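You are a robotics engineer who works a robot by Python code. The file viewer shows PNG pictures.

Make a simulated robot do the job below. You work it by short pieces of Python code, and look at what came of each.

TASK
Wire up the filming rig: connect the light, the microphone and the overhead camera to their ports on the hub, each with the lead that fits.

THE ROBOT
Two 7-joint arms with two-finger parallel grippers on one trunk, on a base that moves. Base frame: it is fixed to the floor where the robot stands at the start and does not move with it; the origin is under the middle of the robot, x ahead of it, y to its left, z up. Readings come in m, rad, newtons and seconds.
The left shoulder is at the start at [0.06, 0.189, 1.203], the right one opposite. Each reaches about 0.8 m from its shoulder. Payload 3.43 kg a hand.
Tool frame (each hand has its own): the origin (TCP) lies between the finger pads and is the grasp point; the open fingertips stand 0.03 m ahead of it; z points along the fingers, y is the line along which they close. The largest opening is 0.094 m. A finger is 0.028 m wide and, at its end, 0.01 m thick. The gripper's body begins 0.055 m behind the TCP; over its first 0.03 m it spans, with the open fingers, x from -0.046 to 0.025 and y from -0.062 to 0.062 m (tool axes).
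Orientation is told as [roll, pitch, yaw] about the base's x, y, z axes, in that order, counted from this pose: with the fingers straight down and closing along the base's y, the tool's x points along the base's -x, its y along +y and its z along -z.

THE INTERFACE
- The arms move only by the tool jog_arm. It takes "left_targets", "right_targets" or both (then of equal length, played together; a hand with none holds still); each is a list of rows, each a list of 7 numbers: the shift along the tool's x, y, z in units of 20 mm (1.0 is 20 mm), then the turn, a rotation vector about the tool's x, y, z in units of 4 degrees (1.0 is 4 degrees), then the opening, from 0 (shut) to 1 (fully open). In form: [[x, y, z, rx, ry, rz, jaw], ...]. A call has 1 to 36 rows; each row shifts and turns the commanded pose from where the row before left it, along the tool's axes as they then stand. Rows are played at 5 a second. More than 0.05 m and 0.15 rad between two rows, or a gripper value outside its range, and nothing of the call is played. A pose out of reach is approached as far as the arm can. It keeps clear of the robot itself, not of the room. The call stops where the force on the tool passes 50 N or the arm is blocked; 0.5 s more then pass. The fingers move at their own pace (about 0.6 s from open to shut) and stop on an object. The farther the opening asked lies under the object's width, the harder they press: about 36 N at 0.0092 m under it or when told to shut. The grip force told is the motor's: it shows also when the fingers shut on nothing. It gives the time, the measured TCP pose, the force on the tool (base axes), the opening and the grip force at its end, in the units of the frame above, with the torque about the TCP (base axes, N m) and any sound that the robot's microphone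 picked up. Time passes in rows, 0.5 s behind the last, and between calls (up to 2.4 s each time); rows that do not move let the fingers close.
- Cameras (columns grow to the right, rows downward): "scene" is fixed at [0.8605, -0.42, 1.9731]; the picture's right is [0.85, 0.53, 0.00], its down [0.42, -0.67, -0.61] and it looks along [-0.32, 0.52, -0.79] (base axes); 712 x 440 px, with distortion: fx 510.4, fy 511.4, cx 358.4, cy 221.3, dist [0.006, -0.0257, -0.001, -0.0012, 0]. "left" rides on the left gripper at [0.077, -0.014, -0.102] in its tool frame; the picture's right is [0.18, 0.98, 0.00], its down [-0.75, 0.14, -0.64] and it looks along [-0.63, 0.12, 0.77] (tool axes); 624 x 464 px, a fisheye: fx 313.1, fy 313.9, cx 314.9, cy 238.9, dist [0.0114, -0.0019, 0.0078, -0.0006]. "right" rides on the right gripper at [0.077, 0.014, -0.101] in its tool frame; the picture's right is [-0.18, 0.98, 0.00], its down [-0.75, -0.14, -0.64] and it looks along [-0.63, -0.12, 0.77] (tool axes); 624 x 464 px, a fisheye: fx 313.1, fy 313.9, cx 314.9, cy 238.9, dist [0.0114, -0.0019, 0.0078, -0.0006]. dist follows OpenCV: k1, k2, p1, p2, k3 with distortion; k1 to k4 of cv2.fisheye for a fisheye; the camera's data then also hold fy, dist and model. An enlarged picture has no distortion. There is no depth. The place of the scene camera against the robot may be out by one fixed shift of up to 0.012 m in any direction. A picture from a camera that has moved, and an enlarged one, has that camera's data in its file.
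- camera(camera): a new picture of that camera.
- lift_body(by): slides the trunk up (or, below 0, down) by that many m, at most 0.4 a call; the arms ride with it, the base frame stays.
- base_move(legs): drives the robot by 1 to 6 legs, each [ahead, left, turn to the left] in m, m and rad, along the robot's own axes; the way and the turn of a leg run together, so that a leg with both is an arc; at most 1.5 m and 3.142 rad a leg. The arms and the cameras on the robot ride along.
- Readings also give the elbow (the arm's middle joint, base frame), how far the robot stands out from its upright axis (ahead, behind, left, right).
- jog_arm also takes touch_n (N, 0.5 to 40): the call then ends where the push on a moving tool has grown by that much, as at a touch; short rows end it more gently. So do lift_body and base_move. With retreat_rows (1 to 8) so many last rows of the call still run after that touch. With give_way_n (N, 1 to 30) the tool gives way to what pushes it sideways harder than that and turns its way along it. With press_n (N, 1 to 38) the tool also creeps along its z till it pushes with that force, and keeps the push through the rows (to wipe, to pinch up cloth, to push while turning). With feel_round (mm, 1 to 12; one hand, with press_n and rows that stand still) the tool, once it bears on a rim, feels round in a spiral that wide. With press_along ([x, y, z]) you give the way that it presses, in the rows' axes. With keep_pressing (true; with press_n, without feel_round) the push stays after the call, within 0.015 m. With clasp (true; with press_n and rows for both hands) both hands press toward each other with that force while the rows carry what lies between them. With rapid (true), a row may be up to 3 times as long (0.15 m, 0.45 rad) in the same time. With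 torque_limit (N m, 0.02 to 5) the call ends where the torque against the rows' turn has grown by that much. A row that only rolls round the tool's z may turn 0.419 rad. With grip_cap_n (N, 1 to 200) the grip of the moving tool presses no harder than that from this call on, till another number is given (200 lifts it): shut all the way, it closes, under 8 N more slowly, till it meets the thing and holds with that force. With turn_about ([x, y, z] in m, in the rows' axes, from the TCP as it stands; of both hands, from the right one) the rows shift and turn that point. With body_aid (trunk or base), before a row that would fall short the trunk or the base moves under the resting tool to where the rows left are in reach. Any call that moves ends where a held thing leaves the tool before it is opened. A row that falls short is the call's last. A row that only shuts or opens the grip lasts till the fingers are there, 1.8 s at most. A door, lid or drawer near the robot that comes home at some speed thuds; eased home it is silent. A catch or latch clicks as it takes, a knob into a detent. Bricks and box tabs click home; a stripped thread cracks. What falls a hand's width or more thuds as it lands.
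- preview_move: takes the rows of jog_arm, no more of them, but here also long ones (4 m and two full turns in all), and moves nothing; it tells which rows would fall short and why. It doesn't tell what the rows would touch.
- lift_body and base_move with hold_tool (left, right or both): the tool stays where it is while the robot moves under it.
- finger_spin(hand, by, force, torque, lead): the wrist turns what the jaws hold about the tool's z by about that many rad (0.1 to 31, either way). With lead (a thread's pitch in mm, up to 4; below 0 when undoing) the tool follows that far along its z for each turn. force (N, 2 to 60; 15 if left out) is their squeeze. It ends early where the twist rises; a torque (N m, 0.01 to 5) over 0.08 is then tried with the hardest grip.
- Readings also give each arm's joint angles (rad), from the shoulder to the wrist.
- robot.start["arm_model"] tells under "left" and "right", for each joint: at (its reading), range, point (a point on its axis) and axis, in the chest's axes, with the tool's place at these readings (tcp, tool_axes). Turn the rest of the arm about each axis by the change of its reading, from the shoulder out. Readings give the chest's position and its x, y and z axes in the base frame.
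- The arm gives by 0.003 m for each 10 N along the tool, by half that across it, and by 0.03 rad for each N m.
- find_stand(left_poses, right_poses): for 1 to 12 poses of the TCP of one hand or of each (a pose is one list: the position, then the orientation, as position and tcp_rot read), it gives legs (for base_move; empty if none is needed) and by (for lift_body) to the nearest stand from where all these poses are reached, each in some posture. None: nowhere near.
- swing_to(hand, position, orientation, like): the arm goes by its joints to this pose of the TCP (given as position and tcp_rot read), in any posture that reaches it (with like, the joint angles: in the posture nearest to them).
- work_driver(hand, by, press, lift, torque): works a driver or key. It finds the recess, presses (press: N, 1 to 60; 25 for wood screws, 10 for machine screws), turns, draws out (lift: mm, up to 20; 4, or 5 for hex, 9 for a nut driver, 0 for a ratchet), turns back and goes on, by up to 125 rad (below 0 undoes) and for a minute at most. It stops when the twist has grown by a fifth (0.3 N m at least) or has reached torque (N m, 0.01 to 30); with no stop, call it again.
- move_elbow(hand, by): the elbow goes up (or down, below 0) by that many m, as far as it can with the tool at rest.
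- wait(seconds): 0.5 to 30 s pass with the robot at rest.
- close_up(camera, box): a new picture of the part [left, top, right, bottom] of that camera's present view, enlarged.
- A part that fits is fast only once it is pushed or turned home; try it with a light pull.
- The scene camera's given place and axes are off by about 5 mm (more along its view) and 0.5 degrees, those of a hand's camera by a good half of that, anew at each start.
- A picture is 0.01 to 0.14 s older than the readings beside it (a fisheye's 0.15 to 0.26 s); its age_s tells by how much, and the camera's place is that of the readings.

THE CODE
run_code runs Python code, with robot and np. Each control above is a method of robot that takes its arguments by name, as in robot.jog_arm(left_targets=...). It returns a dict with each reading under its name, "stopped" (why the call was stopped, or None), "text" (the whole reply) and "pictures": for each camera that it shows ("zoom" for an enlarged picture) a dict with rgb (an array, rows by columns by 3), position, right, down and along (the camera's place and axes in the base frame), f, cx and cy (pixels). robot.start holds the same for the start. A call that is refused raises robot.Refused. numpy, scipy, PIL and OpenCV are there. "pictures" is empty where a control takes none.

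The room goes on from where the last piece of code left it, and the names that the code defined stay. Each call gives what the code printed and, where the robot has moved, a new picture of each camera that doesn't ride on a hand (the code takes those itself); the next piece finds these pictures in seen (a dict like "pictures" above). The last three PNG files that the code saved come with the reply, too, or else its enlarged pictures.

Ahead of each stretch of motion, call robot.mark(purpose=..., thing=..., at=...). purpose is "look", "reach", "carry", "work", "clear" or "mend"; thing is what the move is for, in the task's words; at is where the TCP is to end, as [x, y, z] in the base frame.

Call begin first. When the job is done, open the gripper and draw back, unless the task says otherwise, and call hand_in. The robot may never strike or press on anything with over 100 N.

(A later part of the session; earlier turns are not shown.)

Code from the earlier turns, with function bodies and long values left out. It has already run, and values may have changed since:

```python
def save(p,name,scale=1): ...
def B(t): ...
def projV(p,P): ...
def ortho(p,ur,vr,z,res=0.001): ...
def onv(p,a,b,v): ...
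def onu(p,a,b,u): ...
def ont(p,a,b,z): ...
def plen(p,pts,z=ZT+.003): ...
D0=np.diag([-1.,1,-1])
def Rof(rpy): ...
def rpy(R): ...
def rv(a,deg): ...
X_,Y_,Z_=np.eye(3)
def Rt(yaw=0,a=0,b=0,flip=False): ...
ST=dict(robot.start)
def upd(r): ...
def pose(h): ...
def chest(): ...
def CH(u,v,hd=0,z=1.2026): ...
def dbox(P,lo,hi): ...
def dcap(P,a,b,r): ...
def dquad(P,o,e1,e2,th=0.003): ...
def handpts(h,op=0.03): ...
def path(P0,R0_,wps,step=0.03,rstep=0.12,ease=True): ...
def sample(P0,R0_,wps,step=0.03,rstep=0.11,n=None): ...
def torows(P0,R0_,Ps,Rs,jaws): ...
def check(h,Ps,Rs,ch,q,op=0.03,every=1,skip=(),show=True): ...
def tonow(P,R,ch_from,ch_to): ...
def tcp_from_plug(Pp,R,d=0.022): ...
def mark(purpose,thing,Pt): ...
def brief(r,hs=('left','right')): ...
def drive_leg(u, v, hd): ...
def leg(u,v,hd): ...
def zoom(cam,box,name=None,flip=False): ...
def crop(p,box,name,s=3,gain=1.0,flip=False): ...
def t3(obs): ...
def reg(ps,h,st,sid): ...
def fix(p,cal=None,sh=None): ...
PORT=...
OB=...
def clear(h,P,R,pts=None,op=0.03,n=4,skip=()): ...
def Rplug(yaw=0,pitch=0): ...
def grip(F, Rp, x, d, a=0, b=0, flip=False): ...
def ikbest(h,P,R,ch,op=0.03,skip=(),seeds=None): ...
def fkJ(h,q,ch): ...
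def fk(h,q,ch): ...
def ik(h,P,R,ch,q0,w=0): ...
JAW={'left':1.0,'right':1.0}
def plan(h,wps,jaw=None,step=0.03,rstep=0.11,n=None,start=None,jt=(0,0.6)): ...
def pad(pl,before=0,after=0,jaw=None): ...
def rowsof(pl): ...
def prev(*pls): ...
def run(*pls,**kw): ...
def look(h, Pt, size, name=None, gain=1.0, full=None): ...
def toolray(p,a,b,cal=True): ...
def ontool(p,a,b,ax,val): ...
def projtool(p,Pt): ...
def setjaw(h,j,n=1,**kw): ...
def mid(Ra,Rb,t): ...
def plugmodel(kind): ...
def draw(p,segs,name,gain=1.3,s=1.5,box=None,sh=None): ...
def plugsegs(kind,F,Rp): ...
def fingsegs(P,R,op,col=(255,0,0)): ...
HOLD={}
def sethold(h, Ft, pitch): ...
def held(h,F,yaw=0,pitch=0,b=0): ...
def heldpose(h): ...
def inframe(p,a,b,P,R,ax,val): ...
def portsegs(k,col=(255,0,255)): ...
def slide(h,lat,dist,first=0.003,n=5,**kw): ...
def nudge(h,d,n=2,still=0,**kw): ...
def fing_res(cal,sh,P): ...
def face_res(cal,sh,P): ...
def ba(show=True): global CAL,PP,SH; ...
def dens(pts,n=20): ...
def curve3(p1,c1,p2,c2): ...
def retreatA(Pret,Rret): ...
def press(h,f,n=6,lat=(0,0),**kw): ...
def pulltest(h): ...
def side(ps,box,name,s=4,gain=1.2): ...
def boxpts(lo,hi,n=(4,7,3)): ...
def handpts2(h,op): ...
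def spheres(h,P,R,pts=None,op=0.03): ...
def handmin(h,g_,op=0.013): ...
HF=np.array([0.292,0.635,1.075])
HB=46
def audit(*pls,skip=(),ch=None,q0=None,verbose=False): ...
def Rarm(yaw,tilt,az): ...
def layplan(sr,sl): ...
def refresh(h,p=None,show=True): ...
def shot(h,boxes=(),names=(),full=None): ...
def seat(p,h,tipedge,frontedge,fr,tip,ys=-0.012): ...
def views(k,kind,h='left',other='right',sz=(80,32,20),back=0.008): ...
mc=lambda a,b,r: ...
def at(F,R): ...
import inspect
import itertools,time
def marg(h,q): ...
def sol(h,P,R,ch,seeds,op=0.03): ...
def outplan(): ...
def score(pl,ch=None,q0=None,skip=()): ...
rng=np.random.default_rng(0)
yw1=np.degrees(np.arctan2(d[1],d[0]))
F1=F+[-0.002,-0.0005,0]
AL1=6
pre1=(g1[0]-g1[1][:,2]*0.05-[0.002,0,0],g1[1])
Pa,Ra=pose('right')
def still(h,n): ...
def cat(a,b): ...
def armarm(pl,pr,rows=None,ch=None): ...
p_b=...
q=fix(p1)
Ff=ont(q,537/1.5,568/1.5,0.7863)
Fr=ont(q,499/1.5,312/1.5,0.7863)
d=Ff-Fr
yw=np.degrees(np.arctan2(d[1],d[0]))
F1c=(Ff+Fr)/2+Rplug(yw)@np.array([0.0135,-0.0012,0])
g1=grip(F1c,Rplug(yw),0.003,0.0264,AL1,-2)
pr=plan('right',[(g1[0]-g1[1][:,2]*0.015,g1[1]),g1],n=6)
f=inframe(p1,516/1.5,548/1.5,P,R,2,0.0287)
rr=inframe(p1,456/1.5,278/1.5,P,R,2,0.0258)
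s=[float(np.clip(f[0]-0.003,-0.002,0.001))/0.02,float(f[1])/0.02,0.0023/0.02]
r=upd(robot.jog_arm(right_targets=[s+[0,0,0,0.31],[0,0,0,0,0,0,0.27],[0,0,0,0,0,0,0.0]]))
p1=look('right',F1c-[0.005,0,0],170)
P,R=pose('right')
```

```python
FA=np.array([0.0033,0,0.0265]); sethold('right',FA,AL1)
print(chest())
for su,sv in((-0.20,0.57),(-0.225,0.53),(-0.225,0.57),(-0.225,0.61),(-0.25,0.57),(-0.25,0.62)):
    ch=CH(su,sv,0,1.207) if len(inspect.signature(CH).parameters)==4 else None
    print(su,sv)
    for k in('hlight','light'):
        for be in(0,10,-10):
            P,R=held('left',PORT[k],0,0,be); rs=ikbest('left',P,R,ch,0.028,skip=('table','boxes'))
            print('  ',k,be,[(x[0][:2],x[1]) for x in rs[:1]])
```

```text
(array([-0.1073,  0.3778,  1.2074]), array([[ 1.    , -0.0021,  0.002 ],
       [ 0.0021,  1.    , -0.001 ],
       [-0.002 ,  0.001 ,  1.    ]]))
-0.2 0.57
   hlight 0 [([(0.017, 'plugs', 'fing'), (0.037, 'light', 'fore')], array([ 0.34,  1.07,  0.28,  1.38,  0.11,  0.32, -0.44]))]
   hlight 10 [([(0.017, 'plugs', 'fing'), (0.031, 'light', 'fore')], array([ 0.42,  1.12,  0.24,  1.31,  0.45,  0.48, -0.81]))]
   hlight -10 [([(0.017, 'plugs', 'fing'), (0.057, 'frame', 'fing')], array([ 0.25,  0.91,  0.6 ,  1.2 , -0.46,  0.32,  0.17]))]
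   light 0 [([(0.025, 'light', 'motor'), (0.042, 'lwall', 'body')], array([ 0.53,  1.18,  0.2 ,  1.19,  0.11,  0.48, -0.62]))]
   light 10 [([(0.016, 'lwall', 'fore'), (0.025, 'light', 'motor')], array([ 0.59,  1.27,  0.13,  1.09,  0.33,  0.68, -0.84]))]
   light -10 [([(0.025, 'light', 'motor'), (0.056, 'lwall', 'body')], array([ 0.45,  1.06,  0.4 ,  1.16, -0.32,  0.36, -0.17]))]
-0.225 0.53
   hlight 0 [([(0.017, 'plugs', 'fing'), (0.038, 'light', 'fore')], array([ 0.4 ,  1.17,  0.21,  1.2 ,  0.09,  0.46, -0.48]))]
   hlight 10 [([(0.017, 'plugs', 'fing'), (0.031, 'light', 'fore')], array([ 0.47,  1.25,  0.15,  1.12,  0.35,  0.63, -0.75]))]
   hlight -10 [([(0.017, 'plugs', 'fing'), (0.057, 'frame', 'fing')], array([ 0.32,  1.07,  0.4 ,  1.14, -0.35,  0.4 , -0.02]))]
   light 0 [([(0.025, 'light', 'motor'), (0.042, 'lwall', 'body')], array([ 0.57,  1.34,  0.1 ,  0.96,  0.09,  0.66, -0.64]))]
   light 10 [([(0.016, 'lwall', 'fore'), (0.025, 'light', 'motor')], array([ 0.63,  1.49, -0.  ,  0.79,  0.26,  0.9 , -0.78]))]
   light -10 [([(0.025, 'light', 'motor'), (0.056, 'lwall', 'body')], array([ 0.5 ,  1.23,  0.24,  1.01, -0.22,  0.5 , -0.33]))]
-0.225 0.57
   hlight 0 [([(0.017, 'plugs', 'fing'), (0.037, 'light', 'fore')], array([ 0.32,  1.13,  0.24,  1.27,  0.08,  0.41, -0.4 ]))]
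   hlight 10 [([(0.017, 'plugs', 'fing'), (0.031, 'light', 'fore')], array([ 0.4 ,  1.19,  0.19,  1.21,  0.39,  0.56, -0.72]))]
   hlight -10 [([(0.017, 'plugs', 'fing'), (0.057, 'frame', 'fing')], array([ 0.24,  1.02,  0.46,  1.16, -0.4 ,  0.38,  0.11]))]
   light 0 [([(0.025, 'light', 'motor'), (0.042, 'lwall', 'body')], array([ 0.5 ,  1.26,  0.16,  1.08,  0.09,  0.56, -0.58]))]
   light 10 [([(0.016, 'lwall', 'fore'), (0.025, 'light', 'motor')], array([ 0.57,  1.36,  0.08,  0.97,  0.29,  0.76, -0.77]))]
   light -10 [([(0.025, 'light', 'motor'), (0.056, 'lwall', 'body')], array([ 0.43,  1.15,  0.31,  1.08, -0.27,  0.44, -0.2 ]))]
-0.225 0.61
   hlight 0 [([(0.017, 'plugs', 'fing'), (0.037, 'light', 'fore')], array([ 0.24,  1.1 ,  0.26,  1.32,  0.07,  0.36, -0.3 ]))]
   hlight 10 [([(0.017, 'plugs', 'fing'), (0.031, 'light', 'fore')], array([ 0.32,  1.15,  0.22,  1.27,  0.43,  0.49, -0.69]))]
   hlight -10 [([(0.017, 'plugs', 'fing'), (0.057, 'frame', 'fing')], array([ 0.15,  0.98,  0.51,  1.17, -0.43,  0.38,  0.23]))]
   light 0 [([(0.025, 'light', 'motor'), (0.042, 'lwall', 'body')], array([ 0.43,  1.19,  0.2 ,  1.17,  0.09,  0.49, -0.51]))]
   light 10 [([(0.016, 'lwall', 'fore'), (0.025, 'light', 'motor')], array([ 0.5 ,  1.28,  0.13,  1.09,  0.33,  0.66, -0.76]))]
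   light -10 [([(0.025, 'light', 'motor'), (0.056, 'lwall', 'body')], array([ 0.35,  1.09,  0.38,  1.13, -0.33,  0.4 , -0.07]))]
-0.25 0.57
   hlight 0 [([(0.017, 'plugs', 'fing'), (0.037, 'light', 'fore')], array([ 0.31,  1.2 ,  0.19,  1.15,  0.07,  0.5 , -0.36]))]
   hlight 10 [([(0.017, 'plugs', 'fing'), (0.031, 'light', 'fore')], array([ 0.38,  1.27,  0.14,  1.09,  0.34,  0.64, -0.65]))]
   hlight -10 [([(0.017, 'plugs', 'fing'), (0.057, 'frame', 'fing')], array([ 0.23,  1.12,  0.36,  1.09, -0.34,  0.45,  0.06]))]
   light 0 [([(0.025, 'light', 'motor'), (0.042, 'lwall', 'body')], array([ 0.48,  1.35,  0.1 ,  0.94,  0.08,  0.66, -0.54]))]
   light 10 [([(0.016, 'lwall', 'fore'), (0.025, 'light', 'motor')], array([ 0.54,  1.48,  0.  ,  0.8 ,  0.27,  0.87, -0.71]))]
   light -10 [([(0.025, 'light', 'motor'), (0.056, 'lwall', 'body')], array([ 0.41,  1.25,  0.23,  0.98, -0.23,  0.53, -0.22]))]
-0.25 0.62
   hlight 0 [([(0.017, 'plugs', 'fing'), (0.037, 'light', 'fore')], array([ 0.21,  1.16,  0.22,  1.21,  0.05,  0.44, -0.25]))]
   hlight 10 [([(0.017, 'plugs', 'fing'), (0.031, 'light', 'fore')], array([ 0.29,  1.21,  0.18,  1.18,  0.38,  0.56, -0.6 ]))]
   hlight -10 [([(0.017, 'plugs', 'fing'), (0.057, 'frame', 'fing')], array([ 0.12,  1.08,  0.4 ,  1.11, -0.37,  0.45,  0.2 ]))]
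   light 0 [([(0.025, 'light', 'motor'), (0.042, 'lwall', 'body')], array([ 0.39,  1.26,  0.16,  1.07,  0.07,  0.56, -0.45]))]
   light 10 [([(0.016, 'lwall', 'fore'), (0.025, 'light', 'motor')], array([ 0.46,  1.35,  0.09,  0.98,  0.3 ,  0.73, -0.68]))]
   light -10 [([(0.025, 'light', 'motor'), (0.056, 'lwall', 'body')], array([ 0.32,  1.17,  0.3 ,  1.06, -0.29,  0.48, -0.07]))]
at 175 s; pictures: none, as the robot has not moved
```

```python
chF=CH(-0.225,0.57,0,1.207)
def rear(h,P,R): Ft,al=HOLD[h]; Rp=R@D0@rv(Y_,al); return P+R@Ft-Rp[:,0]*0.036
def span(pl,pr): return np.array([np.linalg.norm(rear('left',a,b)-rear('right',c,d)) for a,b,c,d in zip(pl['Ps'],pl['Rs'],pr['Ps'],pr['Rs'])]).round(2)
RA=held('right',(0.325,0.15,1.085),-10,22,-32); LA=held('left',(0.32,0.43,1.11),-5,24,42)
P,R=pose('right')
prA=plan('right',[(P+[-0.006,0.0,0.035],R),((0.35,0.095,0.96),mid(R,RA[1],0.45)),RA],step=0.026,rstep=0.1); n=len(prA['Ps'])
plA=plan('left',[LA],n=n)
audit(plA,prA); print(armarm(plA,prA)[::3]); print(span(plA,prA))
qL,qR=plA['q'],prA['q']
for t in np.linspace(0,1,6):
    ch=CH(-0.107+t*(-0.118),0.378+t*0.192,0,1.207); s=''
    qL,e,er=ik('left',*LA,ch,qL); s+=str((qL.round(2),round(e,4),clear('left',*LA,fk('left',qL,ch)[2],0.012,2)))
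    qR,e,er=ik('right',*RA,ch,qR); s+=str((qR.round(2),round(e,4),clear('right',*RA,fk('right',qR,ch)[2],0.012,1))); print(s)
aF=held('right',HF,16,35,HB-90); preH=held('left',PORT['hlight']-[0.0095+0.006,0,0])
plC=plan('left',[held('left',(0.305,0.58,1.10),6,32,45),held('left',(0.295,0.72,1.04),10,27,45),held('left',(0.295,0.81,0.96),5,10,30),held('left',(0.302,0.89,0.88),0,0,8),preH],start=LA,step=0.028); n=len(plC['Ps'])
prC=plan('right',[held('right',(0.315,0.38,1.10),3,30,-40),aF],start=RA,n=n)
audit(plC,ch=chF,q0=dict(left=qL),verbose=True); audit(plC,prC,ch=chF,q0=dict(left=qL,right=qR)); print(span(plC,prC))
```

```text
left rows 14 ikerr 0.0001 dq 0.06 j6 0.76..0.81 end q [ 0.09  0.03  0.59  2.11  1.56  0.81 -1.68] [(0.052, 'board', 'cam', 0), (0.052, 'camhead', 'fore', 13), (0.087, 'campost', 'fore', 13), (0.11, 'supp', 'cam', 0), (0.12, 'wall', 'motor', 0)]
right rows 14 ikerr 0.0000 dq 0.41 j6 0.18..0.76 end q [ 0.5  -0.18  0.95  1.72  1.17  0.76 -1.34] [(0.01, 'wall', 'motor', 0), (0.013, 'table', 'fing', 0), (0.04, 'knobs', 'fing', 0), (0.059, 'board', 'cam', 7), (0.147, 'supp', 'cam', 4)]
arm-arm (np.float64(0.068), 'fing', 'fore', 0)
[(0, 0.068, 'fing', 'fore'), (3, 0.119, 'fing', 'cam'), (6, 0.169, 'fing', 'cam'), (9, 0.211, 'fing', 'body'), (12, 0.243, 'upper', 'upper')]
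[0.29 0.28 0.27 0.26 0.26 0.25 0.25 0.25 0.26 0.26 0.26 0.27 0.28 0.28]
(array([ 0.09,  0.03,  0.59,  2.11,  1.55,  0.81, -1.68]), np.float64(0.0), [(0.052, 'camhead', 'fore'), (0.075, 'board', 'body')])(array([ 0.5 , -0.18,  0.95,  1.72,  1.16,  0.76, -1.34]), np.float64(0.0), [(0.103, 'wall', 'fing')])
(array([-0.05,  0.08,  0.57,  2.02,  1.64,  0.75, -1.63]), np.float64(0.0001), [(0.052, 'camhead', 'fore'), (0.075, 'board', 'body')])(array([ 0.57, -0.03,  0.89,  1.58,  1.09,  0.82, -1.3 ]), np.float64(0.0), [(0.103, 'wall', 'fing')])
(array([-0.16,  0.16,  0.55,  1.93,  1.7 ,  0.69, -1.56]), np.float64(0.0001), [(0.052, 'camhead', 'fore'), (0.075, 'board', 'body')])(array([ 0.62,  0.12,  0.82,  1.44,  1.01,  0.88, -1.25]), np.float64(0.0), [(0.103, 'wall', 'fing')])
(array([-0.26,  0.25,  0.51,  1.82,  1.72,  0.64, -1.48]), np.float64(0.0001), [(0.052, 'camhead', 'fore'), (0.075, 'board', 'body')])(array([ 0.66,  0.33,  0.64,  1.36,  0.96,  0.93, -1.22]), np.float64(0.0), [(0.103, 'wall', 'fing')])
(array([-0.34,  0.36,  0.45,  1.71,  1.7 ,  0.58, -1.38]), np.float64(0.0), [(0.05, 'camhead', 'fore'), (0.075, 'board', 'body')])(array([ 0.69,  0.85, -0.22,  1.71,  0.96,  0.93, -1.24]), np.float64(0.0018), [(0.103, 'wall', 'fing')])
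(array([-0.41,  0.48,  0.37,  1.59,  1.65,  0.53, -1.25]), np.float64(0.0), [(0.049, 'camhead', 'fore'), (0.075, 'board', 'body')])(array([ 0.71,  0.92, -0.2 ,  1.55,  0.92,  0.93, -1.18]), np.float64(0.0084), [(0.103, 'wall', 'fing')])
0 [0.283 0.461 1.113] [-0.39  0.45  0.4   1.61  1.69  0.54 -1.31] 0.000 [(0.041, 'camhead', 'fore'), (0.072, 'board', 'body')]
1 [0.28  0.484 1.112] [-0.35  0.39  0.46  1.65  1.78  0.56 -1.43] 0.000 [(0.026, 'camhead', 'fore'), (0.066, 'board', 'body')]
2 [0.277 0.51  1.11 ] [-0.3   0.32  0.53  1.69  1.86  0.59 -1.55] 0.000 [(0.014, 'camhead', 'fore'), (0.059, 'board', 'body')]
3 [0.273 0.536 1.107] [-0.24  0.27  0.59  1.73  1.93  0.63 -1.66] 0.000 [(0.016, 'camhead', 'fore'), (0.054, 'board', 'body')]
4 [0.27  0.562 1.103] [-0.18  0.23  0.65  1.76  1.99  0.67 -1.75] 0.000 [(0.014, 'camhead', 'wrist'), (0.057, 'board', 'body')]
5 [0.268 0.587 1.098] [-0.11  0.2   0.7   1.78  2.02  0.71 -1.84] 0.000 [(0.016, 'camhead', 'wrist'), (0.052, 'board', 'fing')]
6 [0.265 0.612 1.093] [-0.04  0.2   0.7   1.8   1.98  0.75 -1.85] 0.000 [(0.019, 'camhead', 'wrist'), (0.049, 'board', 'fing')]
7 [0.263 0.638 1.085] [ 0.03  0.21  0.71  1.81  1.93  0.78 -1.85] 0.000 [(0.025, 'camhead', 'wrist'), (0.046, 'board', 'fing')]
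8 [0.26  0.662 1.075] [ 0.11  0.23  0.71  1.81  1.87  0.81 -1.85] 0.000 [(0.035, 'camhead', 'motor'), (0.052, 'board', 'fing')]
9 [0.258 0.687 1.064] [ 0.18  0.27  0.71  1.8   1.82  0.83 -1.86] 0.000 [(0.049, 'camhead', 'body'), (0.067, 'board', 'fing')]
10 [0.257 0.71  1.051] [ 0.25  0.31  0.71  1.78  1.77  0.85 -1.86] 0.000 [(0.061, 'camhead', 'body'), (0.086, 'campost', 'fing')]
11 [0.256 0.733 1.039] [ 0.31  0.36  0.7   1.75  1.71  0.85 -1.84] 0.000 [(0.078, 'camhead', 'body'), (0.089, 'campost', 'fing')]
12 [0.256 0.755 1.025] [ 0.34  0.41  0.64  1.73  1.57  0.79 -1.73] 0.000 [(0.092, 'camhead', 'body'), (0.095, 'campost', 'fing')]
13 [0.257 0.777 1.009] [ 0.37  0.48  0.58  1.69  1.43  0.74 -1.61] 0.000 [(0.086, 'rack', 'fing'), (0.102, 'campost', 'fing')]
14 [0.258 0.798 0.993] [ 0.39  0.56  0.52  1.66  1.28  0.69 -1.48] 0.000 [(0.073, 'rack', 'fing'), (0.09, 'light', 'wrist')]
15 [0.259 0.818 0.976] [ 0.41  0.64  0.45  1.62  1.12  0.66 -1.33] 0.000 [(0.067, 'rack', 'fing'), (0.077, 'light', 'wrist')]
16 [0.26  0.839 0.959] [ 0.41  0.71  0.4   1.59  0.98  0.6  -1.22] 0.000 [(0.065, 'rack', 'fing'), (0.069, 'light', 'wrist')]
17 [0.263 0.86  0.943] [ 0.41  0.78  0.35  1.55  0.81  0.55 -1.08] 0.000 [(0.061, 'light', 'wrist'), (0.074, 'rack', 'fing')]
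18 [0.266 0.879 0.926] [ 0.4   0.85  0.29  1.52  0.62  0.51 -0.92] 0.000 [(0.05, 'light', 'fore'), (0.062, 'boxes', 'fing')]
19 [0.269 0.892 0.907] [ 0.38  0.93  0.25  1.48  0.41  0.47 -0.73] 0.000 [(0.039, 'light', 'fore'), (0.049, 'boxes', 'fing')]
20 [0.274 0.9   0.884] [ 0.36  1.    0.23  1.44  0.29  0.42 -0.62] 0.000 [(0.033, 'plugs', 'fing'), (0.038, 'boxes', 'fing')]
21 [0.279 0.905 0.862] [ 0.34  1.07  0.23  1.39  0.17  0.37 -0.5 ] 0.000 [(0.025, 'plugs', 'fing'), (0.033, 'boxes', 'fing')]
22 [0.282 0.907 0.85 ] [ 0.33  1.11  0.22  1.37  0.1   0.35 -0.43] 0.000 [(0.025, 'plugs', 'fing'), (0.03, 'boxes', 'fing')]
left rows 23 ikerr 0.0001 dq 0.21 j6 0.35..0.85 end q [ 0.33  1.11  0.22  1.37  0.1   0.35 -0.43] [(0.014, 'camhead', 'fore', 2), (0.025, 'plugs', 'fing', 21), (0.03, 'boxes', 'fing', 22), (0.039, 'light', 'fore', 19), (0.039, 'table', 'fing', 22)]
left rows 23 ikerr 0.0001 dq 0.21 j6 0.35..0.85 end q [ 0.33  1.11  0.22  1.37  0.1   0.35 -0.43] [(0.014, 'camhead', 'fore', 2), (0.025, 'plugs', 'fing', 21), (0.03, 'boxes', 'fing', 22), (0.039, 'light', 'fore', 19), (0.039, 'table', 'fing', 22)]
right rows 23 ikerr 0.0147 dq 0.05 j6 0.85..0.93 end q [-0.17  0.83 -0.17  1.99  1.73  0.85 -1.82] [(0.045, 'board', 'cam', 22), (0.057, 'mic', 'fing', 20), (0.083, 'supp', 'cam', 22), (0.093, 'campost', 'fing', 22), (0.096, 'camhead', 'body', 22)]
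arm-arm (np.float64(0.218), 'fore', 'fing', 22)
[0.28 0.28 0.29 0.29 0.3  0.3  0.3  0.31 0.31 0.31 0.32 0.32 0.32 0.33 0.33 0.34 0.34 0.35 0.36 0.36 0.36 0.36 0.36]
at 175 s; pictures: none, as the robot has not moved
```

```python
def evalL(x):
    LA_=held('left',x[0:3],x[3],x[4],x[5]); 
    pA=plan('left',[LA_],n=6); sA=score(pA); q=sA[4]; m=sA[0][0]; e=sA[1]; j6=sA[2]
    for t in(0.33,0.66,1):
        ch=CH(-0.107+t*(-0.118),0.378+t*0.192,0,1.207); q,e_,er=ik('left',*LA_,ch,q); e=max(e,e_); j6=max(j6,q[5]); m=min(m,clear('left',*LA_,fk('left',q,ch)[2],0.012,1)[0][0])
    pC=plan('left',[held('left',x[6:9],x[9],x[10],x[11]),held('left',x[12:15],x[15],x[16],x[17]),held('left',(0.295,0.81,0.96),5,10,28)],start=LA_,n=14); sC=score(pC,chF,q)
    return min(m,sC[0][0],0.05)-20*max(e,sC[1],0.0003)-max(0,max(j6,sC[2])-0.87)*0.3-0.0001*(abs(x[3])+abs(x[9])+abs(x[15]))/3, (m,sC[0],j6,sC[2])
x=np.array([0.32,0.43,1.10,-5,28,42, 0.305,0.58,1.085,6,38,45, 0.295,0.72,1.03,10,27,42.]); sg=np.array([0.008,0.01,0.01,4,3,4]*3); best,inf=evalL(x); t0=time.time()
while time.time()-t0<25:
    y=x+sg*rng.normal(size=18)*(rng.random(18)<0.35); y[0]=np.clip(y[0],0.305,0.335); y[6]=max(y[6],0.30); y[1]=np.clip(y[1],0.38,0.46); s,i_=evalL(y)
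    if s>best: x,best,inf=y,s,i_
print(x.round(3),best,inf); xL=x
for pit,ro,v,z in((30,-25,0.17,1.085),(34,-30,0.17,1.085),(30,-15,0.17,1.085),(36,-20,0.19,1.09)):
    RA_=held('right',(0.325,v,z),-10,pit,ro); q=prA['q']; o_=[]
    for t in np.linspace(0,1,4):
        ch=CH(-0.107+t*(-0.118),0.378+t*0.192,0,1.207); q,e,er=ik('right',*RA_,ch,q); o_.append((q.round(2),round(e,4)))
    print(pit,ro,o_[0],o_[-1],clear('right',*RA_,fk('right',q,ch)[2],0.012,2))
```

```text
[ 0.33   0.433  1.136  4.694 40.291 33.793  0.311  0.621  1.083 16.445 42.446 34.087  0.3    0.692  1.044 13.41  30.153 35.867] 0.03984839888399817 (0.055, (0.047, 'board', 'fing'), 0.73, 0.63)
30 -25 (array([ 0.38, -0.28,  0.94,  1.92,  1.54,  0.55, -1.68]), np.float64(0.0)) (array([ 0.68,  0.48,  0.52,  1.27,  1.03,  0.83, -1.32]), np.float64(0.0)) [(0.081, 'board', 'cam'), (0.104, 'wall', 'fing')]
34 -30 (array([ 0.45, -0.28,  1.01,  1.89,  1.61,  0.69, -1.84]), np.float64(0.0)) (array([ 0.72,  0.49,  0.6 ,  1.19,  1.12,  0.92, -1.44]), np.float64(0.0)) [(0.073, 'board', 'cam'), (0.103, 'wall', 'fing')]
30 -15 (array([ 0.23, -0.28,  0.84,  2.02,  1.74,  0.3 , -1.77]), np.float64(0.0)) (array([ 0.61,  0.51,  0.29,  1.55,  1.05,  0.58, -1.35]), np.float64(0.0)) [(0.082, 'board', 'cam'), (0.104, 'wall', 'fing')]
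36 -20 (array([ 0.23, -0.28,  0.84,  2.11,  2.1 ,  0.45, -2.16]), np.float64(0.0)) (array([ 0.63,  0.47,  0.35,  1.6 ,  1.33,  0.64, -1.64]), np.float64(0.0)) [(0.07, 'board', 'cam'), (0.105, 'wall', 'fing')]
at 175 s; pictures: none, as the robot has not moved
```

```python
x=xL
LA=held('left',x[0:3],x[3],x[4],x[5]); RA=held('right',(0.33,0.16,1.10),-10,24,-20)
P,R=pose('right')
prA=plan('right',[(P+[-0.007,0.0,0.035],R),((0.352,0.097,0.96),mid(R,RA[1],0.45)),RA],step=0.026,rstep=0.1); n=len(prA['Ps'])
plA=plan('left',[LA],n=n)
audit(plA,prA); print(span(plA,prA))
q=prA['q']
for t in np.linspace(0,1,4):
    ch=CH(-0.107+t*(-0.118),0.378+t*0.192,0,1.207); q,e,er=ik('right',*RA,ch,q); print(q.round(2),round(e,4))
if prev(plA,prA):
    mark('carry','light lead',LA[0])
    r=run(plA,prA)
    look('scene',(0.28,0.28,1.0),220,'a.png',1.1); shot('right',full='b.png'); shot('left',full='c.png')
```

```text
left rows 15 ikerr 0.0000 dq 0.06 j6 0.63..0.75 end q [-0.1  -0.28  0.82  2.19  2.34  0.64 -2.24] [(0.052, 'board', 'cam', 0), (0.109, 'supp', 'cam', 0), (0.117, 'camhead', 'fore', 14), (0.12, 'wall', 'motor', 0), (0.151, 'mic', 'body', 14)]
right rows 15 ikerr 0.0001 dq 0.33 j6 0.15..0.48 end q [ 0.33 -0.28  0.87  1.85  1.1   0.48 -1.16] [(0.01, 'wall', 'motor', 0), (0.012, 'table', 'fing', 0), (0.04, 'knobs', 'fing', 0), (0.052, 'board', 'cam', 7), (0.139, 'supp', 'cam', 6)]
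arm-arm (np.float64(0.067), 'fing', 'fore', 0)
[0.29 0.28 0.27 0.26 0.25 0.25 0.25 0.25 0.25 0.25 0.25 0.26 0.26 0.26 0.27]
[ 0.33 -0.28  0.87  1.85  1.1   0.48 -1.16] 0.0
[ 0.47 -0.06  0.79  1.64  0.99  0.59 -1.15] 0.0
[ 0.57  0.19  0.68  1.41  0.87  0.7  -1.09] 0.0
[ 0.64  0.47  0.54  1.14  0.77  0.84 -1.  ] 0.0
preview: every row is in reach
t 179.4 stopped None
left [0.2928 0.4415 1.1299] F [ 0.4901  0.5097 -1.2   ] op 0.0103 grip 35.3 q [-0.11, -0.166, 0.675, 2.276, 2.4, 0.684, -2.313]
right [0.3157 0.151  1.1204] F [ 0.5909 -0.5485  0.    ] op 0.0107 grip 35.8 q [0.332, -0.25, 0.819, 1.906, 1.169, 0.456, -1.243]
chest [-0.1083  0.3773  1.2092] hd 0.12
["left joints allow a turn about the tool's z of: [0.698, -5.411]", "right joints allow a turn about the tool's z of: [4.538, -1.745]"]
 err [ 0.0011 -0.0016 -0.0006] [0.06 0.1  0.  ]
 err [-0.0031 -0.0017 -0.0027] [-0.32 -0.17  0.17]
right settled by [0.0002 0.0011 0.    ]
left settled by [-0.001  -0.0007 -0.0003]
at 180 s; pictures: scene, a.png, b.png, c.png
```

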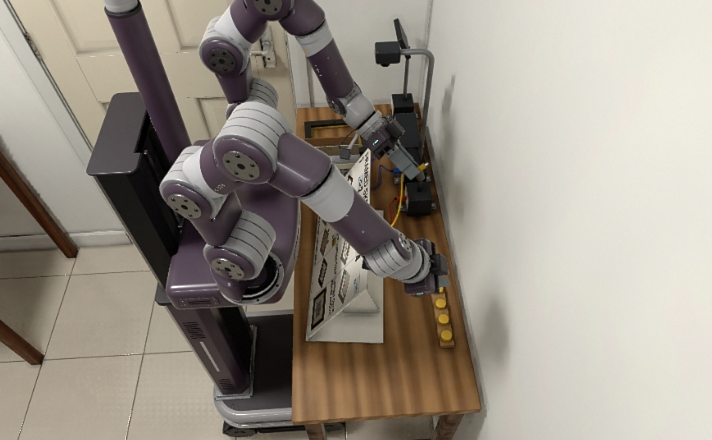

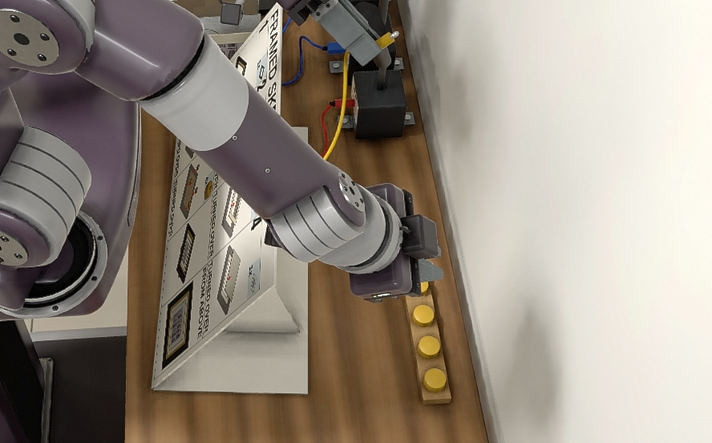

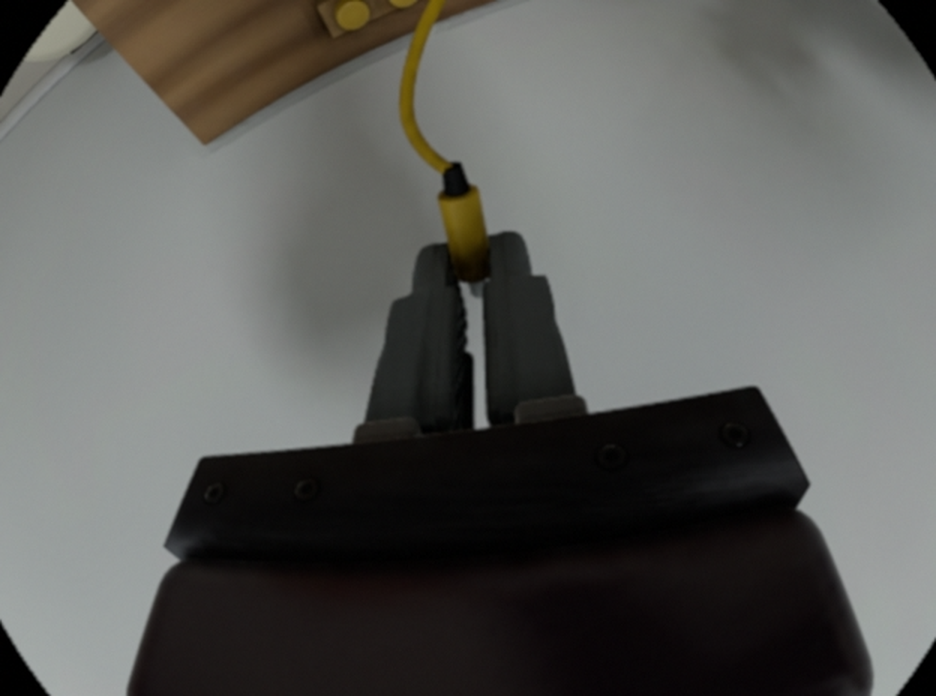

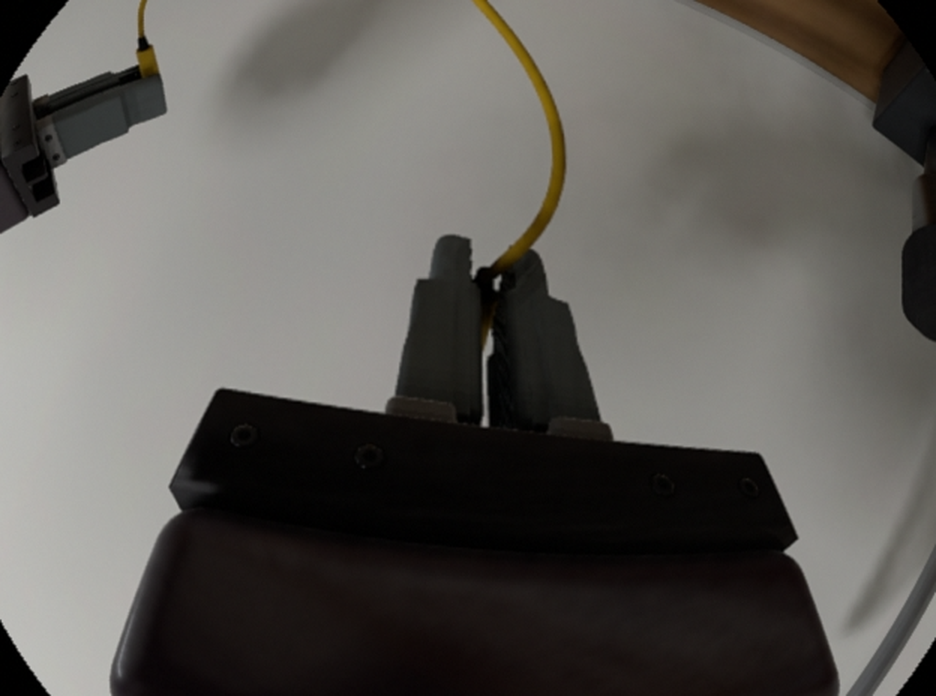

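```python
lg=leg(-0.225,0.57,0); print(lg)
mark('carry','light lead',pose('left')[0])
r=upd(robot.base_move(legs=[lg],hold_tool='both')); brief(r)
print(heldpose('left'),heldpose('right'))
```

```text
[-0.11649073321474068, 0.19279987882407226, -0.002140097819963948]
t 184.7 stopped None
left [0.2939 0.4391 1.1289] F [ 0.6721 -0.6069  0.    ] op 0.0103 grip 36.1 q [-0.585, 0.145, 0.845, 1.389, 2.882, 0.22, -2.388]
right [0.3188 0.1485 1.121 ] F [ 0.2502 -1.5354 -0.1   ] op 0.0107 grip 36.3 q [0.644, 0.511, 0.379, 1.286, 0.791, 0.812, -1.045]
chest [-0.2218  0.5641  1.2026] hd 0.13
(array([0.3323, 0.4289, 1.1345]), array([[ 0.76  ,  0.2903, -0.5814],
       [ 0.0622,  0.8581,  0.5097],
       [ 0.6469, -0.4236,  0.6341]])) (array([0.33  , 0.1557, 1.0979]), array([[ 0.8989,  0.0224, -0.4375],
       [-0.1536,  0.9514, -0.2669],
       [ 0.4102,  0.3072,  0.8587]]))
at 185 s; pictures: scene
```

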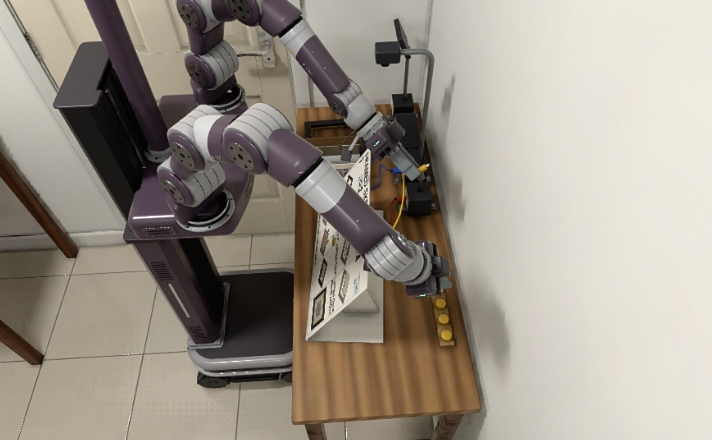

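```python
aF=held('right',HF,16,35,HB-90); preH=held('left',PORT['hlight']+[-0.0095-0.007,0.001,0])
def planC():
    plC=plan('left',[held('left',x[6:9],x[9],x[10],x[11]),held('left',x[12:15],x[15],x[16],x[17]),held('left',(0.297,0.81,0.96),5,10,24),held('left',(0.303,0.89,0.88),0,0,4),preH],step=0.028); n=len(plC['Ps'])
    prC=plan('right',[held('right',(0.32,0.38,1.105),0,30,-30),aF],n=n); return plC,prC
plC,prC=planC()
audit(plC,verbose=True); audit(plC,prC); print(span(plC,prC)); prev(plC,prC)
```

```text
0 [0.293 0.451 1.127] [-0.56  0.06  0.98  1.33  2.83  0.21 -2.34] 0.000 [(0.081, 'board', 'body'), (0.112, 'camhead', 'fore')]
1 [0.29  0.473 1.122] [-0.53  0.    1.04  1.35  2.83  0.24 -2.36] 0.000 [(0.074, 'board', 'body'), (0.099, 'camhead', 'fore')]
2 [0.288 0.499 1.115] [-0.48 -0.05  1.09  1.39  2.83  0.29 -2.37] 0.000 [(0.065, 'board', 'body'), (0.085, 'camhead', 'wrist')]
3 [0.285 0.524 1.108] [-0.43 -0.1   1.13  1.44  2.83  0.33 -2.38] 0.000 [(0.056, 'board', 'body'), (0.069, 'camhead', 'wrist')]
4 [0.282 0.55  1.101] [-0.38 -0.13  1.16  1.49  2.81  0.38 -2.39] 0.000 [(0.049, 'board', 'body'), (0.056, 'camhead', 'wrist')]
5 [0.278 0.575 1.093] [-0.32 -0.16  1.19  1.53  2.79  0.43 -2.4 ] 0.000 [(0.048, 'camhead', 'wrist'), (0.05, 'board', 'body')]
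6 [0.275 0.6   1.084] [-0.26 -0.18  1.22  1.56  2.77  0.48 -2.4 ] 0.000 [(0.047, 'board', 'fing'), (0.047, 'camhead', 'wrist')]
7 [0.272 0.624 1.076] [-0.2  -0.19  1.24  1.59  2.73  0.53 -2.4 ] 0.000 [(0.045, 'board', 'fing'), (0.05, 'camhead', 'motor')]
8 [0.267 0.649 1.066] [-0.09 -0.14  1.17  1.64  2.47  0.55 -2.21] 0.000 [(0.046, 'camhead', 'motor'), (0.051, 'board', 'fing')]
9 [0.262 0.673 1.056] [ 0.02 -0.06  1.1   1.67  2.24  0.59 -2.06] 0.000 [(0.051, 'camhead', 'motor'), (0.063, 'board', 'fing')]
10 [0.26  0.697 1.045] [ 0.12  0.04  1.01  1.69  2.03  0.62 -1.93] 0.000 [(0.06, 'camhead', 'wrist'), (0.078, 'mic', 'fing')]
11 [0.26  0.721 1.033] [ 0.18  0.13  0.92  1.69  1.85  0.6  -1.82] 0.000 [(0.067, 'camhead', 'body'), (0.085, 'campost', 'fing')]
12 [0.26  0.744 1.021] [ 0.24  0.23  0.82  1.68  1.66  0.57 -1.7 ] 0.000 [(0.078, 'camhead', 'body'), (0.088, 'campost', 'fing')]
13 [0.26  0.768 1.008] [ 0.29  0.33  0.71  1.67  1.48  0.56 -1.57] 0.000 [(0.086, 'rack', 'fing'), (0.095, 'camhead', 'body')]
14 [0.261 0.791 0.994] [ 0.33  0.44  0.61  1.66  1.29  0.55 -1.43] 0.000 [(0.075, 'rack', 'fing'), (0.101, 'light', 'wrist')]
15 [0.261 0.812 0.979] [ 0.36  0.55  0.51  1.63  1.1   0.56 -1.28] 0.000 [(0.069, 'rack', 'fing'), (0.083, 'light', 'wrist')]
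16 [0.262 0.834 0.963] [ 0.37  0.63  0.45  1.61  0.93  0.52 -1.15] 0.000 [(0.066, 'rack', 'fing'), (0.073, 'light', 'wrist')]
17 [0.264 0.856 0.946] [ 0.38  0.71  0.38  1.58  0.74  0.47 -1.  ] 0.000 [(0.064, 'light', 'wrist'), (0.073, 'rack', 'fing')]
18 [0.267 0.876 0.927] [ 0.37  0.81  0.32  1.54  0.52  0.44 -0.82] 0.000 [(0.053, 'light', 'fore'), (0.062, 'boxes', 'fing')]
19 [0.27  0.89  0.907] [ 0.35  0.9   0.26  1.5   0.29  0.42 -0.61] 0.000 [(0.043, 'light', 'fore'), (0.048, 'boxes', 'fing')]
20 [0.274 0.9   0.884] [ 0.35  0.97  0.25  1.45  0.2   0.39 -0.54] 0.000 [(0.033, 'plugs', 'fing'), (0.038, 'boxes', 'fing')]
21 [0.279 0.906 0.862] [ 0.35  1.04  0.25  1.4   0.15  0.36 -0.49] 0.000 [(0.026, 'plugs', 'fing'), (0.034, 'boxes', 'fing')]
22 [0.281 0.908 0.85 ] [ 0.35  1.08  0.24  1.37  0.11  0.35 -0.45] 0.000 [(0.026, 'plugs', 'fing'), (0.031, 'boxes', 'fing')]
left rows 23 ikerr 0.0001 dq 0.26 j6 0.21..0.62 end q [ 0.35  1.08  0.24  1.37  0.11  0.35 -0.45] [(0.026, 'plugs', 'fing', 21), (0.031, 'boxes', 'fing', 22), (0.039, 'table', 'fing', 22), (0.043, 'light', 'fore', 19), (0.044, 'frame', 'fing', 22)]
left rows 23 ikerr 0.0001 dq 0.26 j6 0.21..0.62 end q [ 0.35  1.08  0.24  1.37  0.11  0.35 -0.45] [(0.026, 'plugs', 'fing', 21), (0.031, 'boxes', 'fing', 22), (0.039, 'table', 'fing', 22), (0.043, 'light', 'fore', 19), (0.044, 'frame', 'fing', 22)]
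right rows 23 ikerr 0.0000 dq 0.05 j6 0.73..0.82 end q [-0.19  0.34  0.75  1.41  1.61  0.82 -1.63] [(0.045, 'board', 'cam', 22), (0.057, 'mic', 'fing', 20), (0.083, 'supp', 'cam', 22), (0.093, 'campost', 'fing', 22), (0.096, 'camhead', 'body', 22)]
arm-arm (np.float64(0.219), 'fore', 'fing', 22)
[0.27 0.27 0.28 0.28 0.28 0.29 0.29 0.3  0.3  0.3  0.31 0.31 0.32 0.32 0.33 0.33 0.34 0.35 0.36 0.36 0.36 0.36 0.36]
preview: every row is in reach
at 185 s; pictures: scene
```

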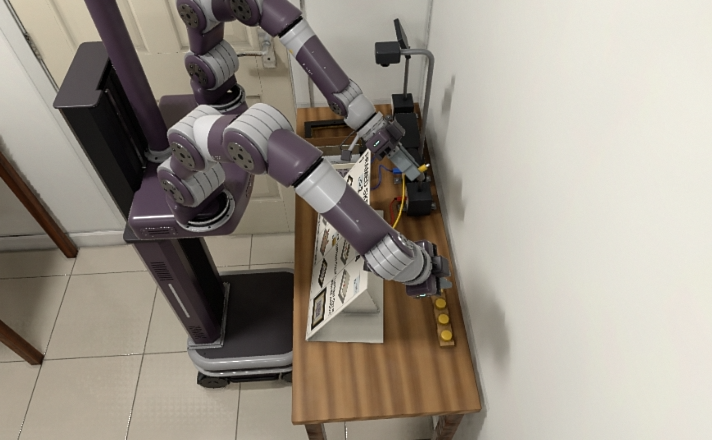

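```python
g=np.stack(np.meshgrid(np.arange(0.2,0.45,0.004),np.arange(0.85,1.1,0.004),np.arange(0.9,1.35,0.004),indexing='ij'),-1).reshape(-1,3)
d=OB['light'](g); L=g[d<0.0]; print(L[L[:,2]>1.03].min(0),L[L[:,2]>1.03].max(0))
for z in(1.05,1.1,1.15,1.2): s=L[np.abs(L[:,2]-z)<0.003]; print(z,s.min(0) if len(s) else None,s.max(0) if len(s) else None)
g2_=np.stack(np.meshgrid(np.arange(0.2,0.45,0.004),np.arange(0.5,0.7,0.004),np.arange(0.88,1.1,0.004),indexing='ij'),-1).reshape(-1,3); M=g2_[OB['mic'](g2_)<0]; print('mic',M.min(0),M.max(0))
p=look('scene',(0.36,0.99,1.1),110); S=L[::3]
draw(p,[(a,a+[0,0,0.0003]) for a in S],'a.png',1.3,1.3); save(p,'b.png')
```

```text
[0.32  0.934 1.032] [0.372 1.066 1.128]
1.05 [0.352 0.934 1.048] [0.372 1.066 1.052]
1.1 [0.332 0.934 1.1  ] [0.344 1.066 1.1  ]
1.15 None None
1.2 None None
mic [0.316 0.576 0.88 ] [0.376 0.62  1.016]
at 185 s; pictures: a.png, b.png
```

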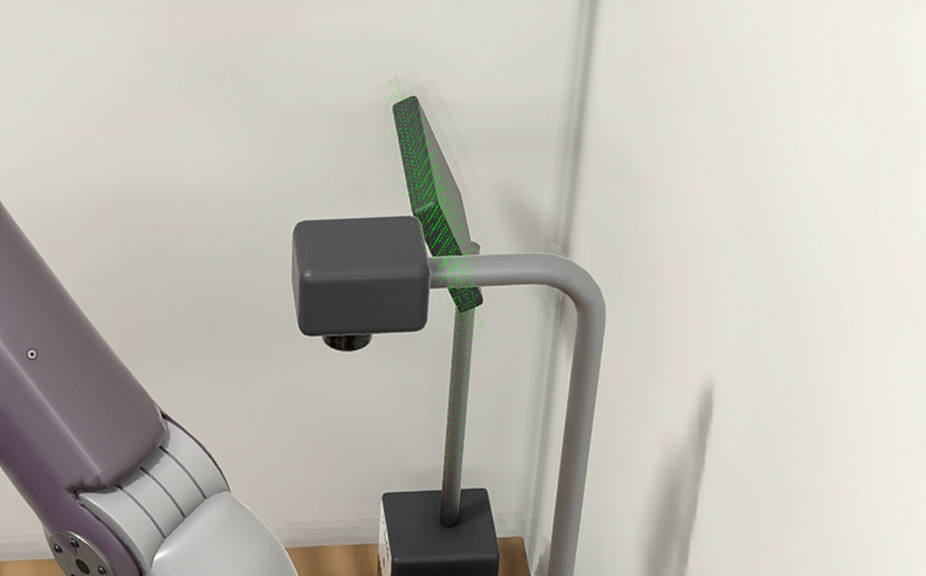

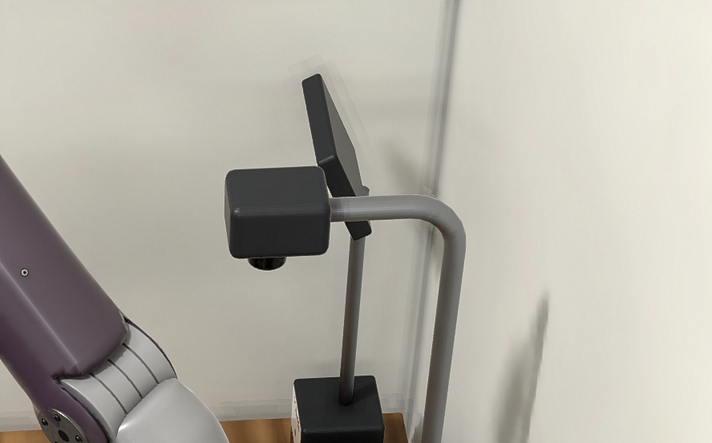

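```python
mark('carry','light lead, first plug to hub LIGHT port',preH[0])
r=run(plC,prC)
vs=views('hlight','yellow')
```

```text
t 190.4 stopped None
left [0.2825 0.9091 0.8513] F [-0.0584 -0.0812 -0.4   ] op 0.0103 grip 36.1 q [0.344, 1.054, 0.271, 1.361, 0.108, 0.36, -0.443]
right [0.2865 0.6157 1.0899] F [-0.3117  0.594   0.1   ] op 0.0107 grip 36.7 q [-0.182, 0.326, 0.749, 1.429, 1.618, 0.824, -1.635]
chest [-0.2229  0.5668  1.1997] hd 0.13
["left joints allow a turn about the tool's z of: [2.443, -3.491]", "right joints allow a turn about the tool's z of: [4.712, -1.745]"]
 err [0.0014 0.0013 0.0017] [-0.17 -0.07  0.05]
 err [-0.0004  0.0014 -0.0011] [-0.1   0.17 -0.42]
right settled by [-0.0006 -0.0006 -0.0001]
front-port [-0.0155  0.0022  0.0017] axis [ 1.      0.0017 -0.0007]
at 190 s; pictures: scene, a.png, b.png, c.png
```

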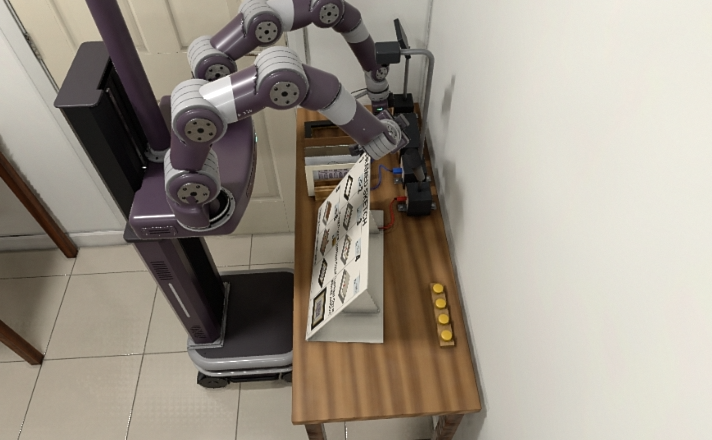

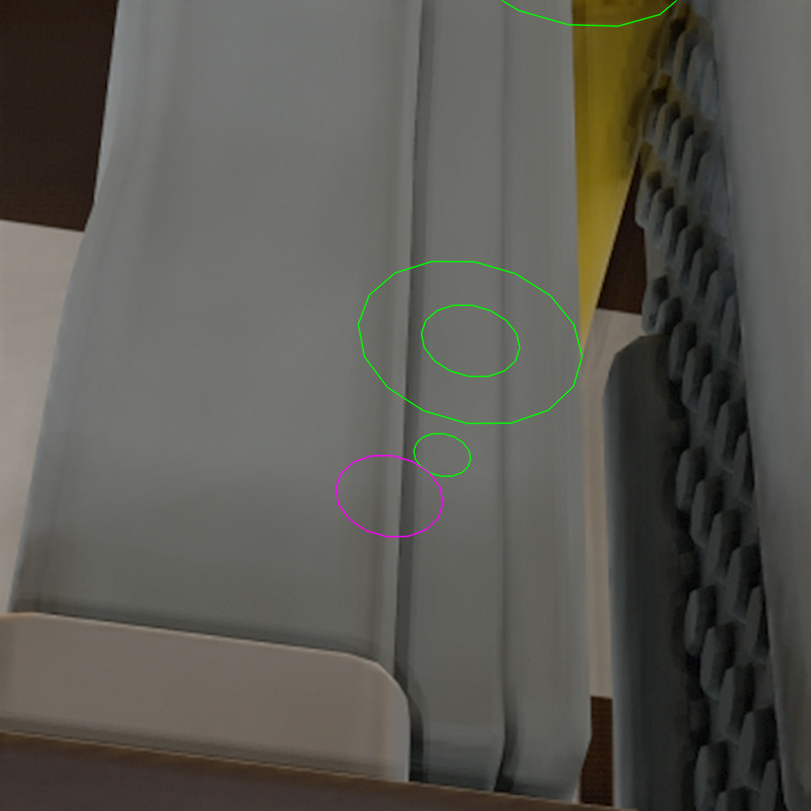

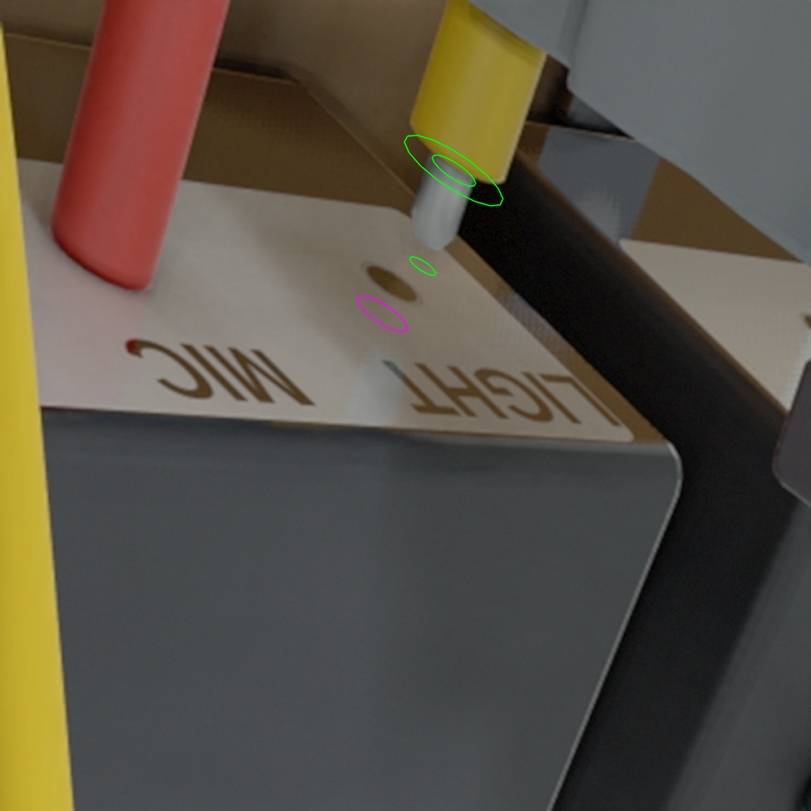

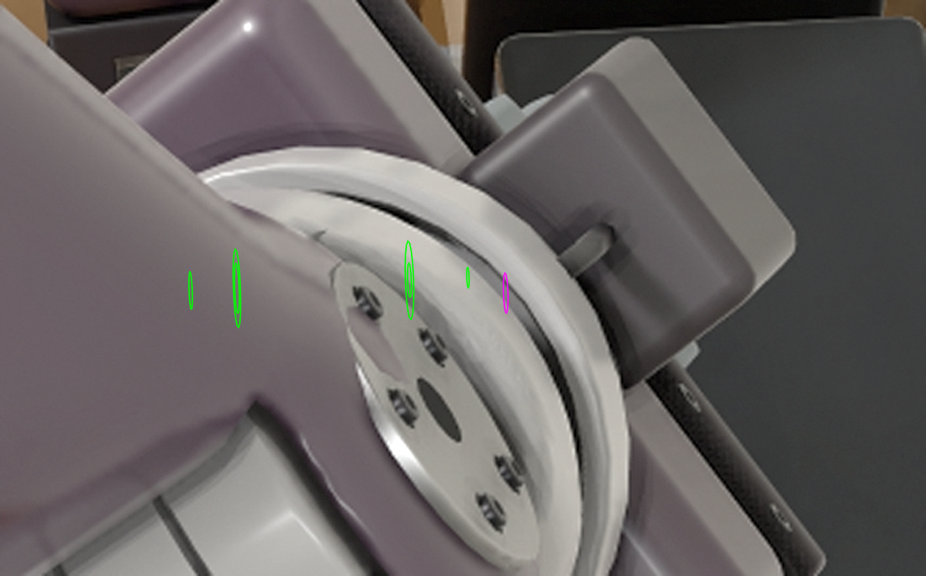

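```python
p=look('left',PORT['hlight']+[-0.01,-0.012,0],230)
F,Rp=heldpose('left')
draw(p,plugsegs('red',PORT['hmic'],np.eye(3))+plugsegs('yellow',F,Rp)+portsegs('hlight')+portsegs('light')+fingsegs(*pose('left'),ST['left_opening'],(255,255,0)),'a.png',1.5,1.6)
p2=look('left',PORT['hmic']+[-0.012,0,0],80); draw(p2,plugsegs('red',PORT['hmic'],np.eye(3)),'b.png',1.5,1.3); print(F-PORT['hlight'])
```

```text
[-0.0155  0.0022  0.0017]
at 190 s; pictures: a.png, b.png
```

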